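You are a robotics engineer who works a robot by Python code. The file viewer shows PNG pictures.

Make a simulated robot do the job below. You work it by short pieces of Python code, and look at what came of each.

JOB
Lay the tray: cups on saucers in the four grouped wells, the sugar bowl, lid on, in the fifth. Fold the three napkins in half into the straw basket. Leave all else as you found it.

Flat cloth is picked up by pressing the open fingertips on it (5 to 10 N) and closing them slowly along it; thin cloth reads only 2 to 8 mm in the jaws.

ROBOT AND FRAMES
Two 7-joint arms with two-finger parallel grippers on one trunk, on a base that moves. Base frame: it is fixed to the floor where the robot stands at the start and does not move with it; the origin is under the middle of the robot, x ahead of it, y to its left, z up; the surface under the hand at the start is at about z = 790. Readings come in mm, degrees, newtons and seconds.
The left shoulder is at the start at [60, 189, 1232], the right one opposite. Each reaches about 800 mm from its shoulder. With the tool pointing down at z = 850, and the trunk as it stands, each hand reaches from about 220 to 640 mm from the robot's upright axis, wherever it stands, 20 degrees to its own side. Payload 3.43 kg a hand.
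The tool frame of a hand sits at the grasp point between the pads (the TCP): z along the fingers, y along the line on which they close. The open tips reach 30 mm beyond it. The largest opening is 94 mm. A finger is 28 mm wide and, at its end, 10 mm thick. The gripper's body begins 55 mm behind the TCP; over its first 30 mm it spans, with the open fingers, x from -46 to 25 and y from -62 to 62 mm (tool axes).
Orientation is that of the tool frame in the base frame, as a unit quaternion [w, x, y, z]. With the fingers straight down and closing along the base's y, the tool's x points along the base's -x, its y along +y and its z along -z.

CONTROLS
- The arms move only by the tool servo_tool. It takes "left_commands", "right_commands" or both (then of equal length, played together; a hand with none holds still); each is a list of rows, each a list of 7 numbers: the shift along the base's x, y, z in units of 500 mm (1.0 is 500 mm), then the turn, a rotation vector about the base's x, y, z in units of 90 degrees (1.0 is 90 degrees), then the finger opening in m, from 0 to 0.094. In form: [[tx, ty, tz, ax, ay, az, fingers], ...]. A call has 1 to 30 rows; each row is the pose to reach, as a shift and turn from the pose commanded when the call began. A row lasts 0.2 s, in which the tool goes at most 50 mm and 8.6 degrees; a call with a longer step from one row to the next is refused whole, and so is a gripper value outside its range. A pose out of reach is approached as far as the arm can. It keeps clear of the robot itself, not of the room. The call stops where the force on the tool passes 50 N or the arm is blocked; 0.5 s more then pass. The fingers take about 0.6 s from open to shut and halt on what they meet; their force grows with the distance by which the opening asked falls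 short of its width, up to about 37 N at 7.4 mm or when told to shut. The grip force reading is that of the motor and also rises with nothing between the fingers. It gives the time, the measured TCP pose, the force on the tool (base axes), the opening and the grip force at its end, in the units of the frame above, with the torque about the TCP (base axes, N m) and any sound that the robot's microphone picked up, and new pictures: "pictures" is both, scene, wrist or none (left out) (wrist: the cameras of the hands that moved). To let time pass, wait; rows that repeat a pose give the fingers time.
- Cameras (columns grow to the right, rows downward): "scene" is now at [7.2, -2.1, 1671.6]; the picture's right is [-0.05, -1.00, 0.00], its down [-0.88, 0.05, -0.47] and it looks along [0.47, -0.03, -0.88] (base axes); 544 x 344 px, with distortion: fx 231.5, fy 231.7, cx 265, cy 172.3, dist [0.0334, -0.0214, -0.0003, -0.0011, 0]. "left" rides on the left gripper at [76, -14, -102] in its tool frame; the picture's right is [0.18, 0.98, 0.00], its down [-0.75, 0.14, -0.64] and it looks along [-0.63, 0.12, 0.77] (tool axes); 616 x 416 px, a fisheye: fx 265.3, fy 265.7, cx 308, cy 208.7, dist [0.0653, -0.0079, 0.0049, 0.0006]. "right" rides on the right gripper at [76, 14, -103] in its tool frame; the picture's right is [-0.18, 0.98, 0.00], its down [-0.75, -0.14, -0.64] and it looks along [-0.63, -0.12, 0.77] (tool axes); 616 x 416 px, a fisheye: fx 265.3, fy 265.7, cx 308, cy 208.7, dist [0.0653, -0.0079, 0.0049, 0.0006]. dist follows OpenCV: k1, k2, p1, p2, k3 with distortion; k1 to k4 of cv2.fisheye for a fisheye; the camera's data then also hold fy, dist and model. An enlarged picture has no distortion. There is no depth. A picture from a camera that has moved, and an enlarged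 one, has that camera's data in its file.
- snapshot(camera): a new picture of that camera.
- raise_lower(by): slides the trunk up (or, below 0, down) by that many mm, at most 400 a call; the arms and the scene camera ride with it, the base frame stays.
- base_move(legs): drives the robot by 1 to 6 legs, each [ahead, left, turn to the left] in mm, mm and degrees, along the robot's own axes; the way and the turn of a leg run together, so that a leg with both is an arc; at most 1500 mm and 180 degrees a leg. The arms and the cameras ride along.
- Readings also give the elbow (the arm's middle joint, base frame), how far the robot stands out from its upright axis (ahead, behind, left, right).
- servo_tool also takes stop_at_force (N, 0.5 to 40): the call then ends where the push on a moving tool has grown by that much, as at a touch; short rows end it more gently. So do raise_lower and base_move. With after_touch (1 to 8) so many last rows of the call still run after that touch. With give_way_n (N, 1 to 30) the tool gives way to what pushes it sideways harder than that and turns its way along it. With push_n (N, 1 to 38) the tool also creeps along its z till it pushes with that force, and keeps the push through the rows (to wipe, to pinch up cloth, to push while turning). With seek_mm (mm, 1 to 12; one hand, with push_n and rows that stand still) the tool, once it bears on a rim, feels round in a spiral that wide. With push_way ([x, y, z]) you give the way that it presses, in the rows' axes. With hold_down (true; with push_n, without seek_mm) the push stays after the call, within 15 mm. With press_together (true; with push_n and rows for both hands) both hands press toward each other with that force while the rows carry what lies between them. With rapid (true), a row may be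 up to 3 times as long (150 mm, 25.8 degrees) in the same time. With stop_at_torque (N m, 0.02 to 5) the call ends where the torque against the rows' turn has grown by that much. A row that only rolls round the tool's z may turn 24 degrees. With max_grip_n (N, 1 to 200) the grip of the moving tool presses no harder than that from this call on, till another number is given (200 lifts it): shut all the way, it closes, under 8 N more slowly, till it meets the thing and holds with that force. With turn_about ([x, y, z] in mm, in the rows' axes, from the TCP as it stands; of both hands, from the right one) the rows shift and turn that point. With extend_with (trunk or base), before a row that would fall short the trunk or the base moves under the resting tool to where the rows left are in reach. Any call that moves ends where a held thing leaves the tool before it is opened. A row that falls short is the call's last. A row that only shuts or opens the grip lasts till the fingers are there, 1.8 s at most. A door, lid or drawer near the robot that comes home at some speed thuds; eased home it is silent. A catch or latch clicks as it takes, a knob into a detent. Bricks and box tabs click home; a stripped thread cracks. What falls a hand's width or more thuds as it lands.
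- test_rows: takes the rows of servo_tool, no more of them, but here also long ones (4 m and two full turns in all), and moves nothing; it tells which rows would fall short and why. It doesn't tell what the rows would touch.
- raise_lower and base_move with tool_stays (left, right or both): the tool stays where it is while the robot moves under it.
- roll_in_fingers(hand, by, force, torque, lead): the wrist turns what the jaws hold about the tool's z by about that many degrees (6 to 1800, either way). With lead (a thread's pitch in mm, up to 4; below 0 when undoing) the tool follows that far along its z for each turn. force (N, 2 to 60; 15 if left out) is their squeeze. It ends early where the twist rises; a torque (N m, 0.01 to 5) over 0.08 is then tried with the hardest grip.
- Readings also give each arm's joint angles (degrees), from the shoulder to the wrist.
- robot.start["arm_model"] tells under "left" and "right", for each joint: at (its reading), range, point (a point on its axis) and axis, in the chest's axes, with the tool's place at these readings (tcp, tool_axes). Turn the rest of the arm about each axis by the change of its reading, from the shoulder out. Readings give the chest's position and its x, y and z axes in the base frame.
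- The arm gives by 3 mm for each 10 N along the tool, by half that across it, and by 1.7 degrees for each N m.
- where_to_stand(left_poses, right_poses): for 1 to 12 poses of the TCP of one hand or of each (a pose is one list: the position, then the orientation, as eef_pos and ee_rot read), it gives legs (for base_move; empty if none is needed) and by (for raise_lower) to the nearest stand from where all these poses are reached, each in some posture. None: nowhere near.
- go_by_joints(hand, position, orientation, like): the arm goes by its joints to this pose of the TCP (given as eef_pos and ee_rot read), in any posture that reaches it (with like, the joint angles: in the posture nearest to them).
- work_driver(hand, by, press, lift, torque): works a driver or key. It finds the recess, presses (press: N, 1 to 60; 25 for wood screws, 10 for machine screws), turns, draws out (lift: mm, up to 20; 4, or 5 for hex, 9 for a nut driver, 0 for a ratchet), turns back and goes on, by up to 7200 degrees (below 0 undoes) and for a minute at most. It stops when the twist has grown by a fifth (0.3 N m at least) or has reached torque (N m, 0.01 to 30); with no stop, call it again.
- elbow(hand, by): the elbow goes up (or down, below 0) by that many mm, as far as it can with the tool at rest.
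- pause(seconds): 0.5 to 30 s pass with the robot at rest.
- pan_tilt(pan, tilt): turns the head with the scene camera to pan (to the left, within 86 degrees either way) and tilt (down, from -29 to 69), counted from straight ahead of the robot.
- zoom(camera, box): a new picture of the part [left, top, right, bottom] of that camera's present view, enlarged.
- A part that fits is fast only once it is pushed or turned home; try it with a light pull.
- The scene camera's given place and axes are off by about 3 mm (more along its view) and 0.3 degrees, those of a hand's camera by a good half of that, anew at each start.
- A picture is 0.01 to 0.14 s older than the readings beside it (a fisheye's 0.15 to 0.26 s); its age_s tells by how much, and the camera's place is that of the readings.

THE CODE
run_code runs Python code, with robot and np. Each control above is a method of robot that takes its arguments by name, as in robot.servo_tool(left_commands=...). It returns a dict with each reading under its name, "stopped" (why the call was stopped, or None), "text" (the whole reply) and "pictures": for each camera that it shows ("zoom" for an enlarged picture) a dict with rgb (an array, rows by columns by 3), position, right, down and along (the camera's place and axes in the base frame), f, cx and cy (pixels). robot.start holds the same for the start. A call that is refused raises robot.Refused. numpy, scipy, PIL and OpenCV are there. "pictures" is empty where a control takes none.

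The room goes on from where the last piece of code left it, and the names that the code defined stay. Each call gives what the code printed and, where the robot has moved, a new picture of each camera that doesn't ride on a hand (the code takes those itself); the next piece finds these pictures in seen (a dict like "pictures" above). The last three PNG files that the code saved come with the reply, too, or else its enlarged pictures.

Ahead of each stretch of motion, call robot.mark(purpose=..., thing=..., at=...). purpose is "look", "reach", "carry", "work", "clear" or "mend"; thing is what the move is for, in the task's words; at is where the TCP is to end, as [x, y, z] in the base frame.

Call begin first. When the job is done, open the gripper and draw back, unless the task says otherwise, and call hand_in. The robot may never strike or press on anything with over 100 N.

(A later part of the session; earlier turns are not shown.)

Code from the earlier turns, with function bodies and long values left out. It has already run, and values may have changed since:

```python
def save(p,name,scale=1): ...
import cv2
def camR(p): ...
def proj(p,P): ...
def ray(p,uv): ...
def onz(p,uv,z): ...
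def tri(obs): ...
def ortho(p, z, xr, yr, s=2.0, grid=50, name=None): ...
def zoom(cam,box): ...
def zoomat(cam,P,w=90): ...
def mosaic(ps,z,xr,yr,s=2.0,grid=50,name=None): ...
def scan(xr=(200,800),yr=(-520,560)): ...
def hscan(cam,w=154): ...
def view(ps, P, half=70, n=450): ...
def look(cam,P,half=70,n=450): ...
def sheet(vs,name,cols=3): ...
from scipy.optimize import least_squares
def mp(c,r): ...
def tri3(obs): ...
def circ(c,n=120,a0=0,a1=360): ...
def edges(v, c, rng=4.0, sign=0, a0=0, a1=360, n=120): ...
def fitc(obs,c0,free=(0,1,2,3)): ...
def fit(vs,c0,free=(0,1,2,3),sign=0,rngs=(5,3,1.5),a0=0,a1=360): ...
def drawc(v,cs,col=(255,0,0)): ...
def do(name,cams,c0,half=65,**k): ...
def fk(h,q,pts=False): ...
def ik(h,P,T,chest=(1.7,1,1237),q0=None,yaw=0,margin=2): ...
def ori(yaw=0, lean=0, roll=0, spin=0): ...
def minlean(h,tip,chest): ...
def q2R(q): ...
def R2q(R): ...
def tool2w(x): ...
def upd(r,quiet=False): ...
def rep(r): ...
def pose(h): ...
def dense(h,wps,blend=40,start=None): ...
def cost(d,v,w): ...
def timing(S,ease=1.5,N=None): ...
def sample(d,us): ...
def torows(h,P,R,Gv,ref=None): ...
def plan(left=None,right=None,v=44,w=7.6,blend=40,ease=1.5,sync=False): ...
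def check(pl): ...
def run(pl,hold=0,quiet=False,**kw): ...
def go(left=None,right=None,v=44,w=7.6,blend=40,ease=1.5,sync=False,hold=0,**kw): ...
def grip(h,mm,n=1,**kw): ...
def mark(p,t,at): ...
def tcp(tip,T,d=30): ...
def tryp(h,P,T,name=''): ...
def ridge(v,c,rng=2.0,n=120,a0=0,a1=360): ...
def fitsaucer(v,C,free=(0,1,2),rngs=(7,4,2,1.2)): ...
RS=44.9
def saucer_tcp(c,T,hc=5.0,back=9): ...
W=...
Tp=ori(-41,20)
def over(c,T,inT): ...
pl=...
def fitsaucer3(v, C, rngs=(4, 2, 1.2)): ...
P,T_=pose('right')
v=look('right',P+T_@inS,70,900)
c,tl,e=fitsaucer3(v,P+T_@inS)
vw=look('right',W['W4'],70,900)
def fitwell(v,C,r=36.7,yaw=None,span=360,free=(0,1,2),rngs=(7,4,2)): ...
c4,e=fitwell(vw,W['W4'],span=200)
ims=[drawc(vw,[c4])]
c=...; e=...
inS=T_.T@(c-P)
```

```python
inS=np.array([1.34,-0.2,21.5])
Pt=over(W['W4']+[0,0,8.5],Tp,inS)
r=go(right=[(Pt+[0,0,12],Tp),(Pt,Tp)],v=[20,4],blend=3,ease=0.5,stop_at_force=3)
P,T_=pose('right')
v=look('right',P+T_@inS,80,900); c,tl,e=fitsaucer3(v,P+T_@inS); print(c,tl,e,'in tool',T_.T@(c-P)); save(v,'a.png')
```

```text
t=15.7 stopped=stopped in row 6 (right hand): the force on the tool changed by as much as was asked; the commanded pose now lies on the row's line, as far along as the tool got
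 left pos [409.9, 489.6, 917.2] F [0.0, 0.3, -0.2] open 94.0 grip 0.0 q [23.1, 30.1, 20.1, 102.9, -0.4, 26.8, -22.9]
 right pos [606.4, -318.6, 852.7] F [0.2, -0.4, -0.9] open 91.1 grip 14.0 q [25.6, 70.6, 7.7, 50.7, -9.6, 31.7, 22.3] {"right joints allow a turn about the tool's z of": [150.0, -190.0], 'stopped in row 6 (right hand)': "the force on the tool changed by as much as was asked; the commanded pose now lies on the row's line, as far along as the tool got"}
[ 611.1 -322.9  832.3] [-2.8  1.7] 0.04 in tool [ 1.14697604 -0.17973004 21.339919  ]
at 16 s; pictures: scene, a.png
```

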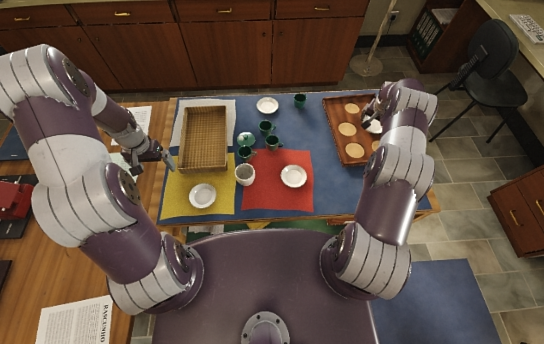

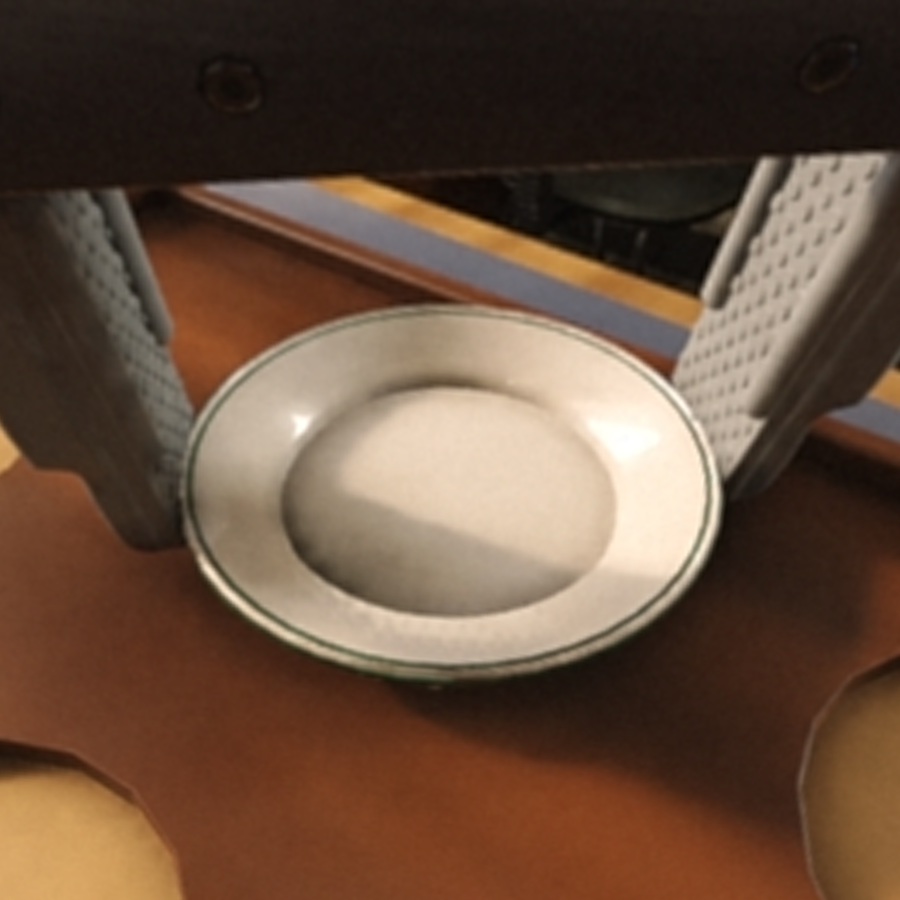

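```python
P,T_=pose('right')
Pt=P+[-2.3,2.0,0]
r=go(right=[(Pt+[0,0,0.3],Tp),(Pt+[0,0,-6],Tp)],v=2.5,blend=1,ease=0.5,stop_at_force=3)
P,T_=pose('right')
v=look('right',P+T_@inS,80,900); c,tl,e=fitsaucer3(v,P+T_@inS); print(c,tl,e,'in tool',T_.T@(c-P)); save(v,'a.png')
```

```text
t=17.4 stopped=stopped in row 5 (right hand): the force on the tool changed by as much as was asked; the commanded pose now lies on the row's line, as far along as the tool got
 left pos [409.8, 489.8, 917.2] F [0.1, 0.0, -0.1] open 94.0 grip 0.1 q [23.1, 30.1, 20.1, 102.9, -0.4, 26.8, -22.9]
 right pos [603.9, -316.9, 849.6] F [0.3, 0.0, 0.5] open 91.1 grip 14.1 q [25.6, 70.5, 8.0, 51.0, -9.7, 31.5, 22.9] {"right joints allow a turn about the tool's z of": [150.0, -190.0], 'stopped in row 5 (right hand)': "the force on the tool changed by as much as was asked; the commanded pose now lies on the row's line, as far along as the tool got"}
[ 608.4 -321.   829.1] [-1.3  0.8] 0.04 in tool [ 1.30874841 -0.13397454 21.34430201]
at 17 s; pictures: scene, a.png
```

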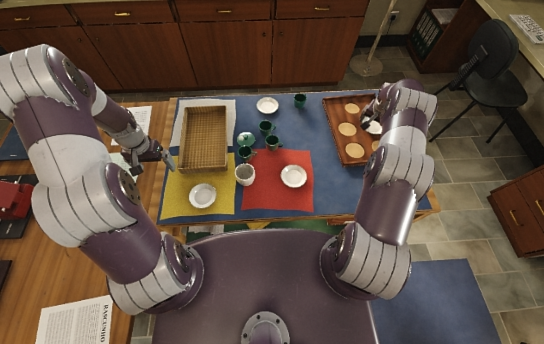

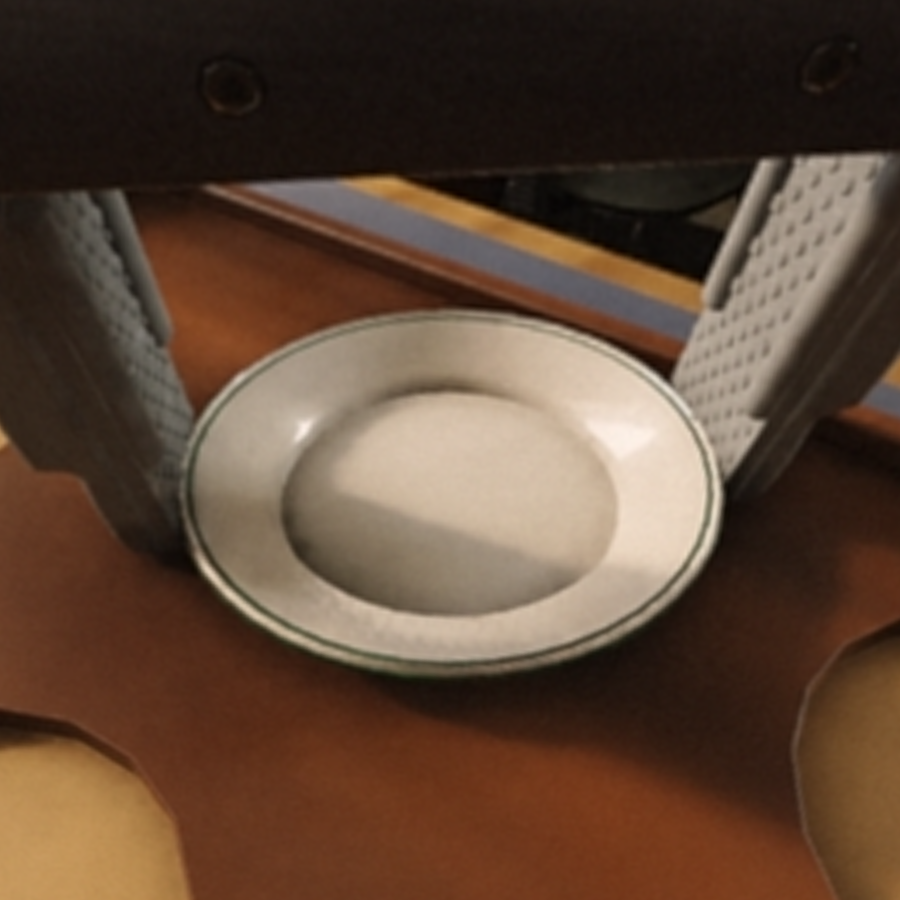

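```python
mark('clear','saucer',P+[-30,26,50])
r=grip('right',94)
P,T_=pose('right')
v=look('right',P+T_@inS,80,900); c,tl,e=fitsaucer3(v,P+T_@inS); print(c,tl,e,'in tool',T_.T@(c-P)); save(v,'a.png')
for k in ('W2','W3'):
    vv=look('right',W[k],60,900); print(k,fitwell(vv,W[k],r=36.4))
v=look('scene',[607,-325,825],120,900); save(v,'b.png')
```

```text
t=18.5 stopped=None
 left pos [409.7, 489.7, 917.3] F [0.1, 0.0, -0.2] open 94.0 grip 0.1 q [23.1, 30.1, 20.1, 102.9, -0.4, 26.8, -22.9]
 right pos [604.2, -316.2, 849.6] F [-0.1, -0.1, 0.3] open 94.0 grip 0.0 q [25.4, 70.5, 8.0, 51.0, -9.9, 31.6, 23.1] {'left_mean force': [0.14, 0.02, -0.22], 'right_mean force': [0.02, -0.02, 0.67], "right joints allow a turn about the tool's z of": [150.0, -190.0]}
[ 609.  -320.1  828.1] [-0.3 -0. ] 0.05 in tool [ 1.4958619   0.28662558 22.31995168]
W2 (array([ 505.3, -326.3,  818. ,   36.4]), 0.19)
W3 (array([ 602. , -214.8,  819.9,   36.4]), 0.13)
at 19 s; pictures: scene, a.png, b.png
```

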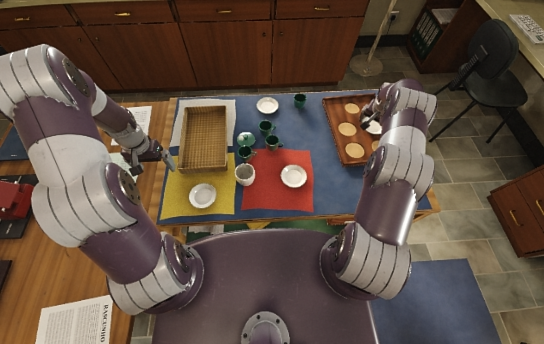

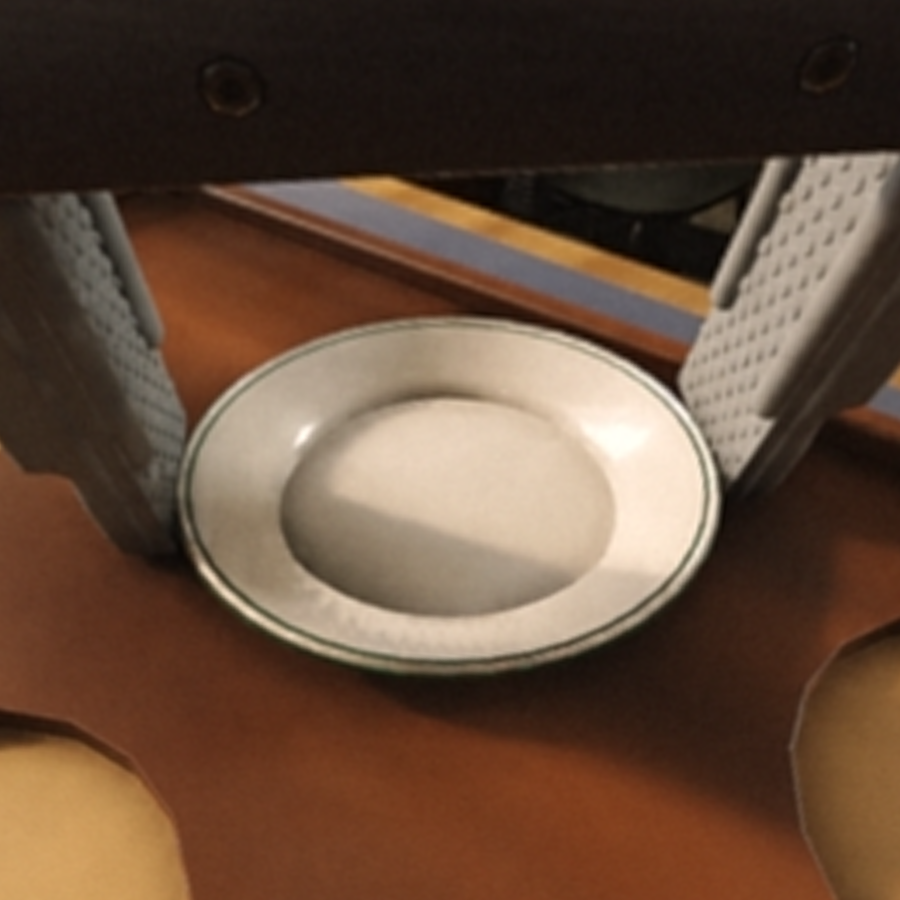

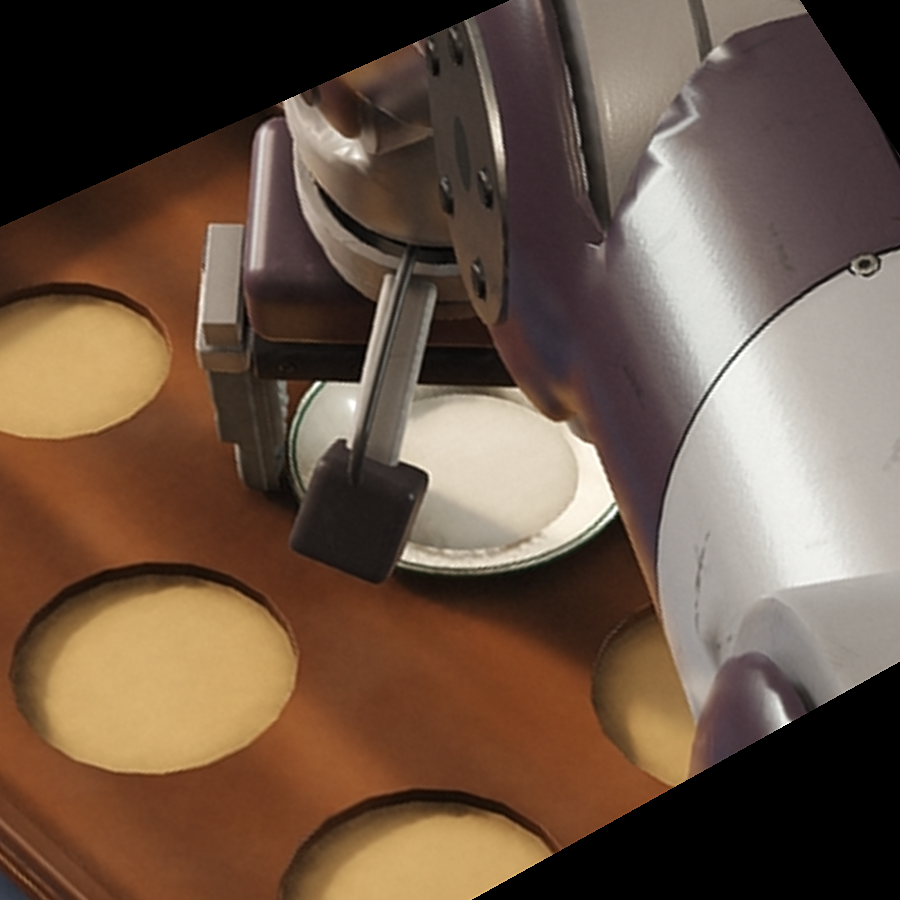

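```python
SA={'W4':np.array([609,-320.1,828.1])}
P,T_=pose('right')
Tc=ori(48,20)
def cup_tcp(c,T,depth=26):
    # c: rim centre; the tips' middle goes that far under the rim, the pads straddle the axis
    f=np.array([-T[0,0],-T[1,0],0]); f/=np.linalg.norm(f)
    lean=np.arccos(-T[2,2])
    tip=np.array(c[:3],float)+[0,0,-depth]+f*depth*np.tan(lean)*0.6
    return tip-28*T[:,2]
C3=np.array([604.5,121.5,856.5])
Pg=cup_tcp(C3,Tc); Pre=Pg-52*Tc[:,2]
mark('reach','cup',Pg)
pl=plan(right=[(P-60*T_[:,2],Tp,94),([565,-120,935],ori(0,20),84),(Pre+[-8,-20,14],ori(45,20),74),(Pre,Tc,72)],blend=[25,100,12])
check(pl); run(pl)
RC=24.0
def fitcup(v,C,free=(0,1,2),rngs=(6,3,1.5)): return fit([v],list(C[:3])+[RC],free=free,rngs=rngs)
v=look('right',C3,60,900); save(v,'a.png')
vs=look('scene',[607,-325,825],80,700); print(fitsaucer(vs,[607,-326,824],free=(0,1,3))); save(vs,'b.png')
```

```text
15 rows; every row is in reach
t=22.1 stopped=None
 left pos [409.6, 489.7, 917.4] F [0.0, -0.2, -0.3] open 94.0 grip 0.0 q [22.9, 29.9, 20.1, 103.0, -0.6, 26.7, -22.6]
 right pos [590.2, 105.7, 905.1] F [0.2, 0.1, 0.1] open 73.1 grip 0.0 q [-10.4, 47.7, 20.8, 67.8, 25.2, 30.1, -58.3] {"right joints allow a turn about the tool's z of": [230.0, -120.0]}
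(array([ 606.6, -329.3,  824. ,   45.3]), 0.05, 60)
at 22 s; pictures: scene, a.png, b.png
```

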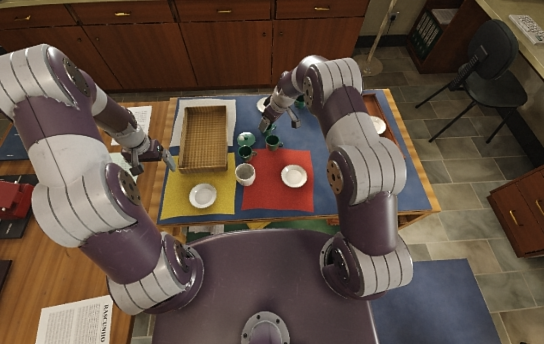

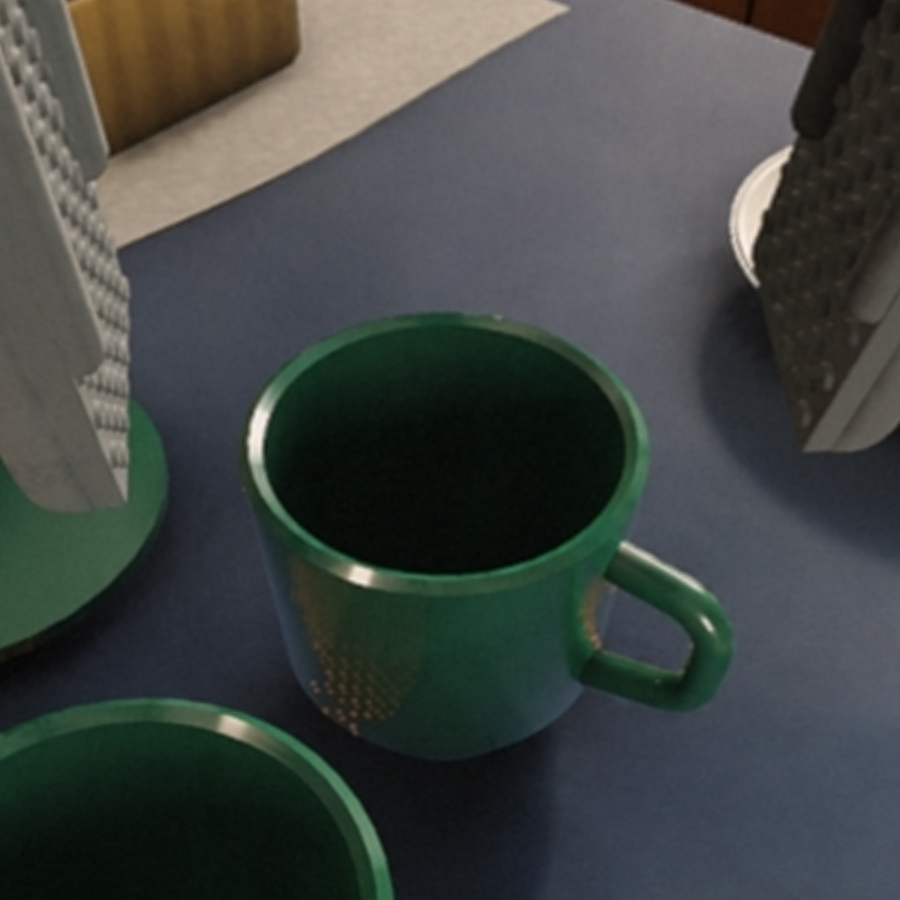

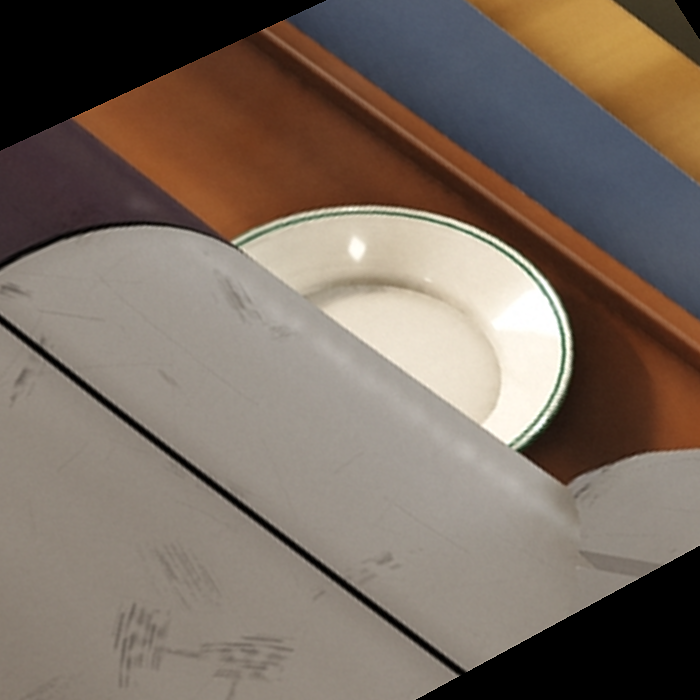

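```python
def fitcup(v,C,free=(0,1,2),rngs=(5,3,1.2)): return fit([v],list(C[:3])+[RC],free=free,rngs=rngs,sign=1)
c,e=fitcup(v,C3); print(c,e)
hp=onz(v,[712,615],c[2]-10); print(hp,np.degrees(np.arctan2(hp[1]-c[1],hp[0]-c[0])),np.hypot(*(hp-c[:3])[:2]))
save(drawc(v,[c,[c[0],c[1],c[2]-1,27],[c[0],c[1],c[2]-36,25]]),'a.png')
for nm,C in (('C2',[533,100,857]),('C1',[486,204,858])):
    vv=look('right',C,60,700); print(nm,fitcup(vv,C))
```

```text
[603.6 121.8 859.2  24. ] 0.16
[609.6103641  82.2400038 849.2      ] -81.36109794515 40.0139697565552
C2 (array([531.9, 100.1, 857.9,  24. ]), 0.15)
C1 (array([484.9, 206.7, 856.9,  24. ]), 0.29)
at 22 s; pictures: a.png
```

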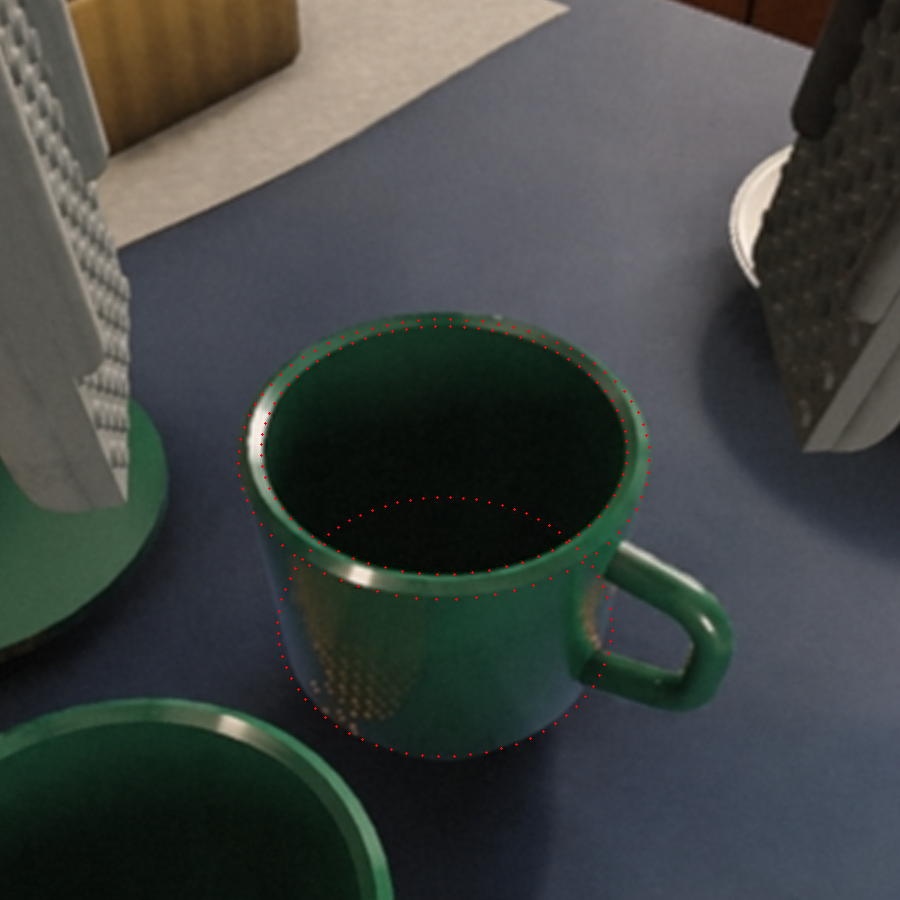

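```python
C3=np.array([604,122,858.5]); Tc=ori(56,20); Pg=cup_tcp(C3,Tc)
mark('reach','cup',Pg)
r=go(right=[(Pg-30*Tc[:,2],Tc,70),(Pg,Tc,70)],v=16,blend=10,ease=1)
r=grip('right',0,max_grip_n=15)
P,T_=pose('right')
v=look('right',C3,60,900); c,e=fitcup(v,C3); inC=T_.T@(c[:3]-P); print(c,e,inC); save(drawc(v,[c]),'a.png')
```

```text
t=23.7 stopped=None
 left pos [409.8, 489.7, 917.3] F [0.3, -0.1, -0.2] open 94.0 grip 0.0 q [22.9, 29.9, 20.1, 103.0, -0.5, 26.7, -22.6]
 right pos [601.7, 118.8, 858.4] F [-0.3, 0.1, 0.1] open 69.8 grip 0.2 q [-10.8, 57.7, 19.7, 58.8, 27.7, 32.2, -67.2] {"right joints allow a turn about the tool's z of": [240.0, -110.0]}
t=25.2 stopped=None
 left pos [409.8, 489.8, 917.3] F [0.1, -0.1, -0.2] open 94.0 grip 0.0 q [22.9, 29.9, 20.1, 103.0, -0.5, 26.7, -22.6]
 right pos [601.9, 118.8, 858.7] F [0.1, 0.0, 0.9] open 53.3 grip 14.3 q [-10.8, 57.9, 19.4, 58.5, 27.2, 32.7, -66.7] {'left_mean force': [0.21, 0.02, -0.17], 'right_mean force': [-0.1, -0.05, 0.05], "right joints allow a turn about the tool's z of": [240.0, -110.0]}
[603.5 121.6 857.8  24. ] 0.14 [-2.71135638  0.25164296  1.94813306]
at 25 s; pictures: scene, a.png
```

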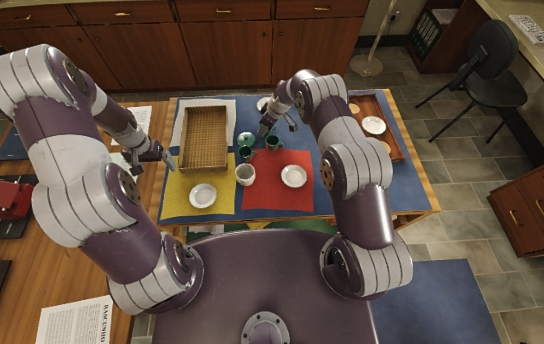

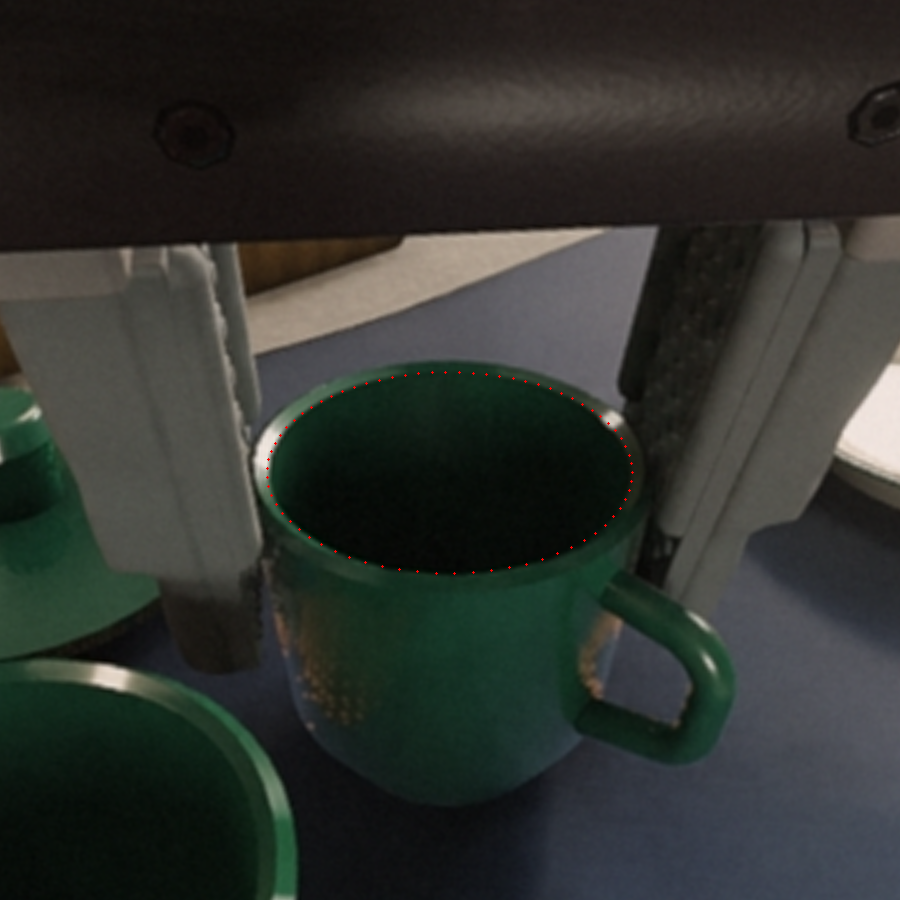

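```python
def place_cup(k,inC,yaw,lean,via=None,zrim=870.3,lift=62):
    P,T_=pose('right'); Tp=ori(yaw,lean); y0=np.degrees(np.arctan2(-T_[1,0],-T_[0,0]))
    Pt=over([SA[k][0],SA[k][1],zrim],Tp,inC)
    mark('carry','cup',Pt)
    wp=[(P+[0,0,lift+8],T_)]+(via or [])+[(Pt+[0,0,lift-4],Tp),(Pt+[0,0,10],Tp)]
    pl=plan(right=wp,blend=35,v=40); r=check(pl)
    assert 'every row is in reach' in r['text']
    run(pl,quiet=True)
    r=go(right=[(Pt+[0,0,-4],Tp)],v=3.5,ease=0.5,stop_at_force=3)
    P,T_=pose('right'); v=look('right',P+T_@inC+[0,0,-20],75,900); c,e=fitcup(v,P+T_@inC); print('cup',c,e)
    save(v,'a.png'); return v
v=place_cup('W4',inC,-15,20)
print(fitsaucer(v,SA['W4'],free=(0,1,2),rngs=(3,2,1.2)))
```

```text
15 rows; every row is in reach
t=30.2 stopped=stopped in row 5 (right hand): the force on the tool changed by as much as was asked; the commanded pose now lies on the row's line, as far along as the tool got
 left pos [409.8, 489.7, 917.2] F [0.0, 0.1, 0.0] open 94.0 grip 0.2 q [23.1, 30.1, 20.1, 102.9, -0.4, 26.8, -22.9]
 right pos [606.2, -318.6, 869.7] F [0.1, 0.0, 0.7] open 53.3 grip 14.1 q [28.9, 66.9, 11.3, 48.9, 8.7, 33.8, -20.3] {"right joints allow a turn about the tool's z of": [190.0, -150.0], 'stopped in row 5 (right hand)': "the force on the tool changed by as much as was asked; the commanded pose now lies on the row's line, as far along as the tool got"}
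cup [ 606.3 -317.2  871.2   24. ] 0.33
(array([ 608.7, -320.8,  828.6,   44.9]), 0.08, 67)
at 30 s; pictures: scene, a.png
```

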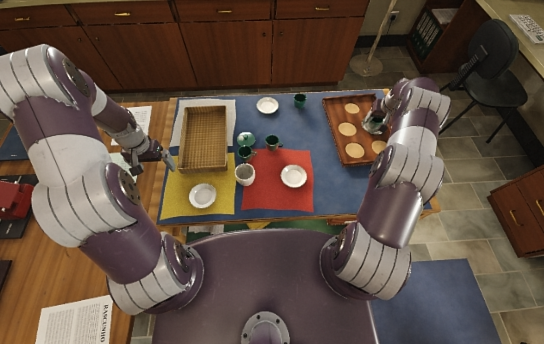

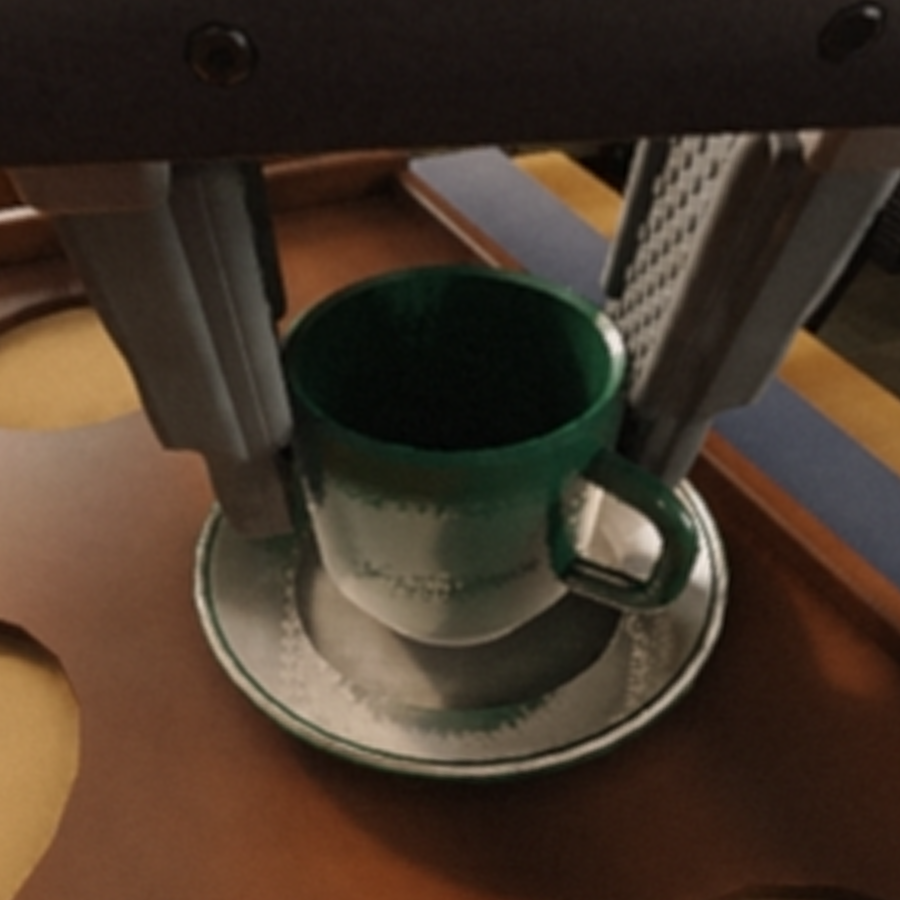

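```python
def to_saucer(C,yaw,lean,back,via,left=None,opening=76,ret=62):
    P,T_=pose('right'); T=ori(yaw,lean); Pg,f=saucer_tcp(C,T,6,back)
    mark('clear','cup',P-ret*T_[:,2])
    grip('right',opening)
    mark('reach','saucer',Pg)
    Pre=Pg-36*f+[0,0,26]
    pl=plan(right=[(P-ret*T_[:,2]+[0,0,10],T_,opening)]+via+[(Pre-12*f+[0,0,35],T,94),(Pre,T,94)],left=left,blend=[25]+[100]*len(via)+[25])
    r=check(pl); assert 'every row is in reach' in r['text']
    run(pl)
    v=look('right',C,70,900); c,e,n=fitsaucer(v,C); print(c,e,n); save(drawc(v,[c]),'a.png')
    return c,T
cS,T=to_saucer(np.array([745,105,822.]),12,36,1,[([640,-90,945],ori(0,28),88)])
save(robot.snapshot(camera='right')['pictures']['right'],'R.png',1.5)
```

```text
t=30.9 stopped=None
 left pos [409.8, 489.7, 917.3] F [0.2, 0.1, 0.0] open 94.0 grip 0.1 q [23.1, 30.1, 20.1, 102.9, -0.4, 26.8, -22.9]
 right pos [605.9, -318.6, 869.5] F [-0.1, 0.3, 0.1] open 76.0 grip 0.2 q [28.9, 66.9, 11.3, 49.0, 8.6, 33.7, -20.2] {'left_mean force': [0.21, 0.07, -0.11], 'right_mean force': [-0.13, 0.18, 0.41], "right joints allow a turn about the tool's z of": [190.0, -150.0]}
14 rows; every row is in reach
t=34.2 stopped=None
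 left pos [409.6, 489.9, 917.3] F [0.1, 0.1, -0.2] open 94.0 grip 0.1 q [22.9, 29.9, 20.1, 103.1, -0.5, 26.7, -22.6]
 right pos [705.1, 96.3, 869.3] F [-0.1, -0.2, -0.1] open 94.0 grip 0.1 q [-11.4, 67.2, 14.5, 49.3, 3.5, 12.8, -3.9] {"right joints allow a turn about the tool's z of": [170.0, -170.0]}
[746.7 106.3 817.1  44.9] 0.26 33
at 34 s; pictures: scene, a.png, R.png
```

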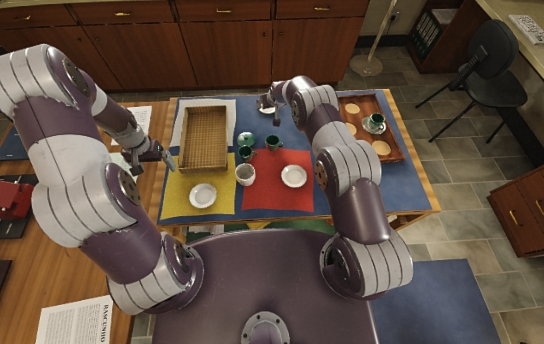

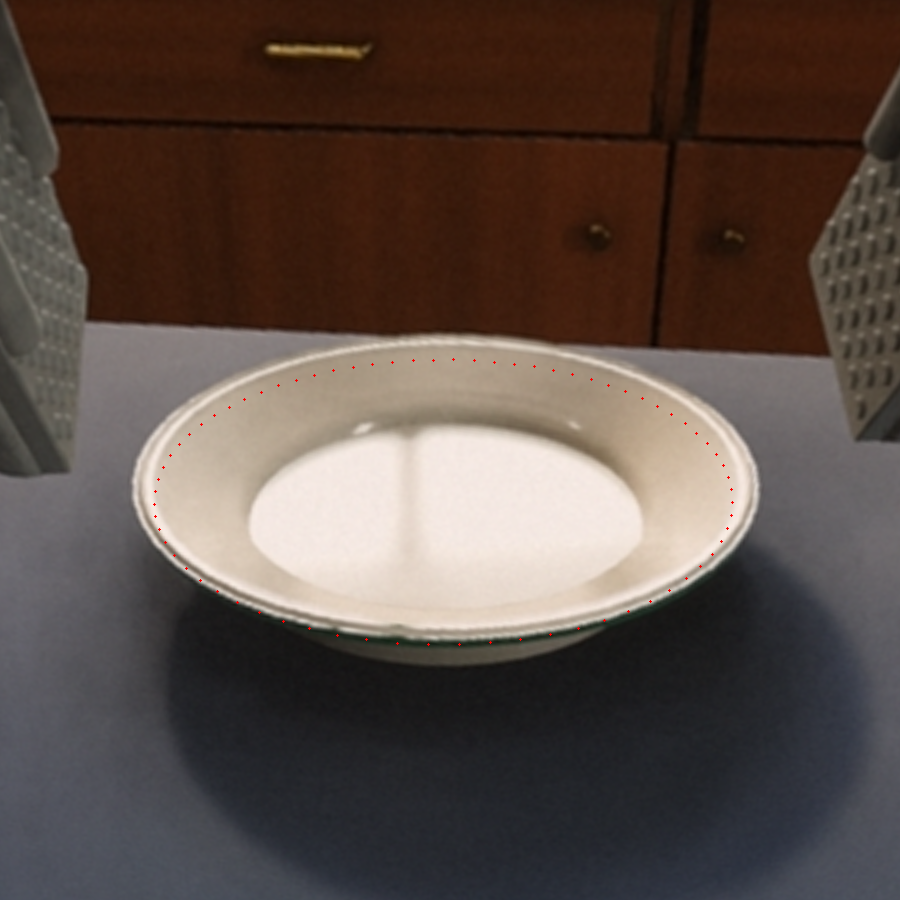

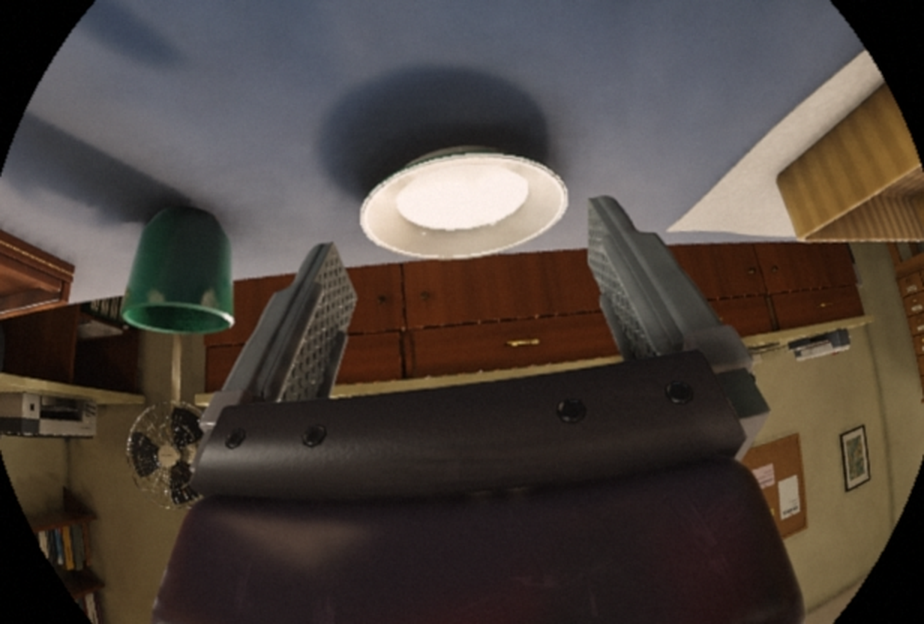

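```python
v=look('right',[745,105,822.],70,900)
c,e=fitc([(v,np.array([[450,346],[146,495],[747,492],[450,629.]]))],[745,105,822,44.9],free=(0,1,2)); print(c,e)
c2,e=fit([v],[*c[:3],46.6],free=(0,1,2),sign=-1,rngs=(1.5,1.2)); print(c2,e)
c3,e,n=fitsaucer(v,c,rngs=(1.0,0.8)); print(c3,e,n)
save(drawc(v,[c3,c2]),'a.png')
```

```text
[745.12863139 104.69670614 820.65291063  44.9       ] 0.1053717739377582
[742.  105.2 822.6  46.6] 0.15
[740.7 105.1 823.6  44.9] 0.04 24
at 34 s; pictures: a.png
```

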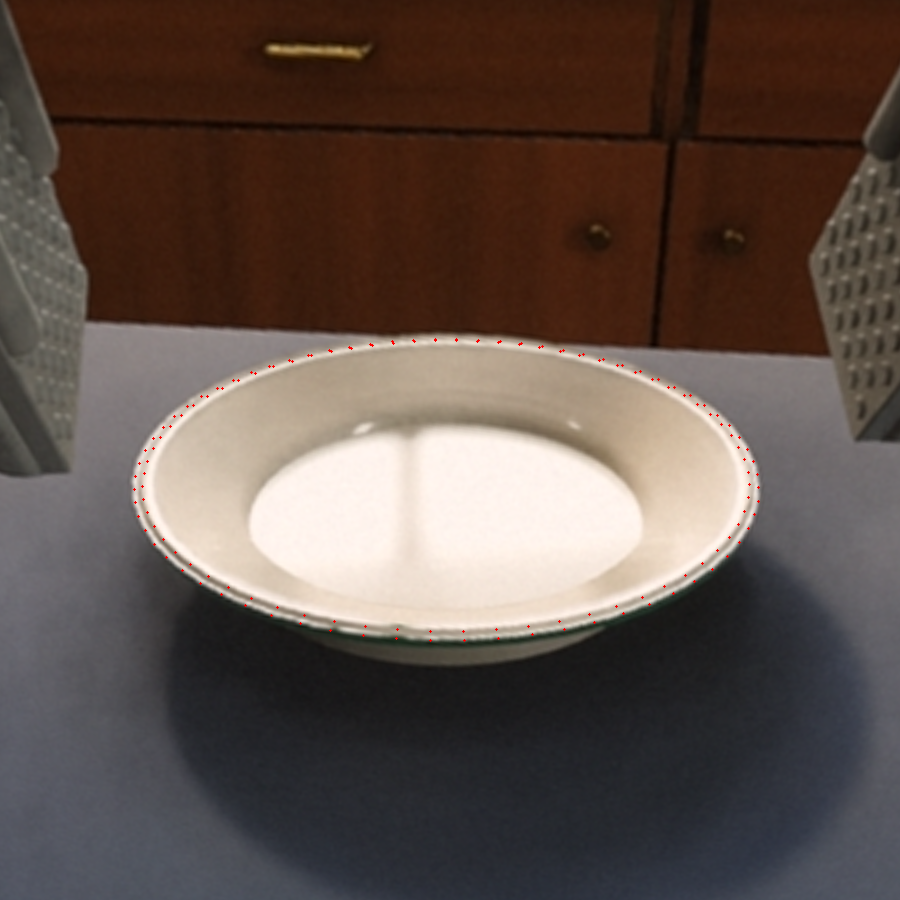

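```python
def slide_on(cS,T,back,run_in=32):
    Pg,f=saucer_tcp(cS,T,6,back); mark('reach','saucer',Pg)
    r=go(right=[(Pg-run_in*f,T),(Pg,T)],v=8,blend=7,ease=1,stop_at_force=4)
    v=look('right',cS[:3],70,900); c,e,n=fitsaucer(v,cS,rngs=(3,2,1.2))
    c2,e2=fit([v],[*cS[:3],46.6],free=(0,1,2),sign=-1,rngs=(2,1.2))
    P,T_=pose('right'); print(c,e,n,'in tool',(T_.T@(c[:3]-P)).round(1),'| outer',c2,e2,(T_.T@(c2[:3]-P)).round(1))
    save(drawc(v,[c]),'a.png'); return c,c2
c,c2=slide_on(np.array([743.5,105,821.8]),T,1,28)
```

```text
t=37.5 stopped=None
 left pos [409.9, 489.8, 917.2] F [0.1, -0.1, -0.3] open 94.0 grip 0.1 q [22.9, 29.9, 20.1, 103.1, -0.5, 26.7, -22.6]
 right pos [738.8, 103.6, 843.5] F [0.0, 0.1, 0.1] open 94.0 grip 0.1 q [-11.4, 86.6, 2.4, 30.7, 2.2, 24.0, -2.5] {"right joints allow a turn about the tool's z of": [170.0, -170.0]}
[743.1 105.4 823.1  44.9] 0.04 32 in tool [ 8.3  0.8 19.2] | outer [742.9 104.9 823.1  46.6] 0.19 [ 8.6  0.3 19. ]
at 38 s; pictures: scene, a.png
```

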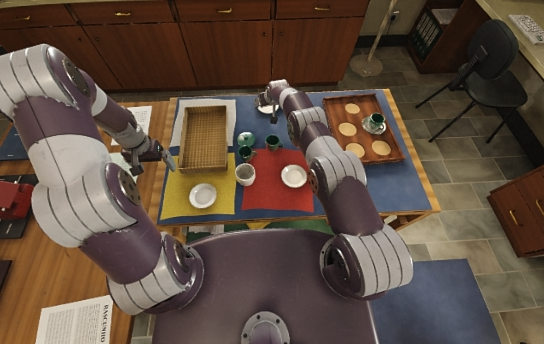

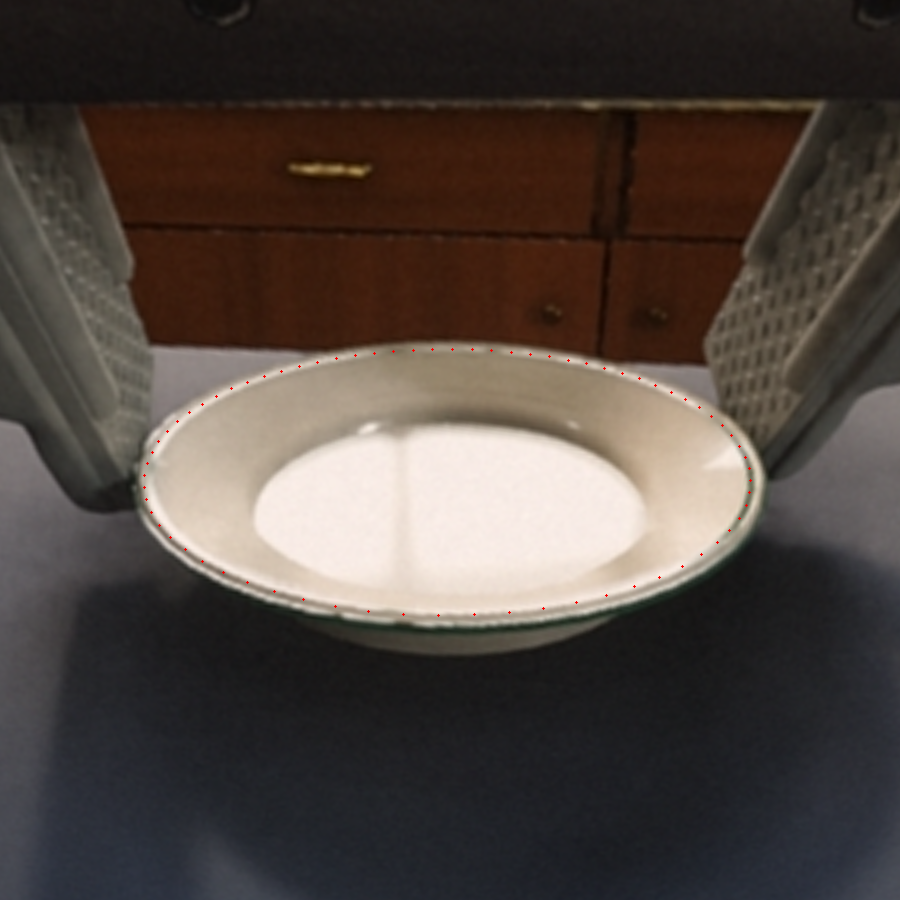

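```python
W['W4']=np.array([609,-320.5,819.]); W['W3']=np.array([602.1,-215.9,819.]); W['W2']=np.array([503.5,-326.9,819.]); W['W1']=np.array([496.6,-222.3,819.])
def carry_saucer(k,inS,yaw,lean,via,lift=70):
    grip('right',0,max_grip_n=15)
    P,T_=pose('right'); Tp=ori(yaw,lean)
    mark('carry','saucer',over(W[k]+[0,0,10],Tp,inS))
    wp=[(P+[0,0,lift+6],T_)]+[(over(p,ori(y,lean),inS),ori(y,lean)) for p,y in via]+[(over(W[k]+[0,0,60],Tp,inS),Tp)]
    pl=plan(right=wp,blend=[35]+[60]*len(via),v=38); r=check(pl); assert 'every row is in reach' in r['text']
    run(pl); P,T_=pose('right')
    v=look('right',P+T_@inS,70,900); c,tl,e=fitsaucer3(v,P+T_@inS,rngs=(3,2,1.2)); inS=T_.T@(c-P); print(c,tl,e,'in tool',inS.round(1))
    vw=look('right',W[k],70,900)
    for z in (817,819,821): print(fitwell(vw,np.array([*W[k][:2],z]),r=36.3,span=190,free=(0,1,3)))
    cw,e=fitwell(vw,W[k],r=36.2,span=200); print(cw,e)
    sheet([drawc(v,[[*c,RS]]),drawc(vw,[cw])],'a.png',2)
    return inS,Tp,vw
inS,Tp,vw=carry_saucer('W3',np.array([8.4,0,19.2]),-38,36,[([680,-20,902],-8),([607,-195,895],-35)])
```

```text
t=38.1 stopped=None
 left pos [409.9, 489.8, 917.2] F [0.1, 0.0, -0.4] open 94.0 grip 0.0 q [22.9, 29.9, 20.1, 103.1, -0.5, 26.7, -22.6]
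 right pos [739.2, 103.9, 843.6] F [-0.1, -0.1, -0.1] open 92.5 grip 12.8 q [-11.5, 87.2, 1.9, 30.2, 1.4, 24.7, -1.3] {'left_mean force': [0.09, -0.05, -0.3], 'right_mean force': [-0.04, -0.01, -0.04], "right joints allow a turn about the tool's z of": [170.0, -170.0]}
13 rows; every row is in reach
t=41.8 stopped=None
 left pos [409.8, 489.8, 917.2] F [0.0, 0.0, -0.3] open 94.0 grip 0.1 q [23.0, 29.7, 20.8, 102.5, -0.5, 26.9, -22.8]
 right pos [597.4, -213.4, 898.3] F [0.2, 0.2, -0.2] open 92.5 grip 12.7 q [13.2, 31.9, 57.6, 47.4, -56.4, 17.0, 75.4] {"right joints allow a turn about the tool's z of": [120.0, -290.0]}
[ 602.  -217.2  876.4] [0.  0.3] 0.05 in tool [ 8.1 -0.1 21.2]
(array([ 603.1, -217.8,  817. ,   36.8]), 0.11)
(array([ 601.5, -216.3,  819. ,   36.2]), 0.1)
(array([ 600. , -214.8,  821. ,   35.5]), 0.11)
[ 601.5 -216.3  819.1   36.2] 0.11
at 42 s; pictures: scene, a.png
```

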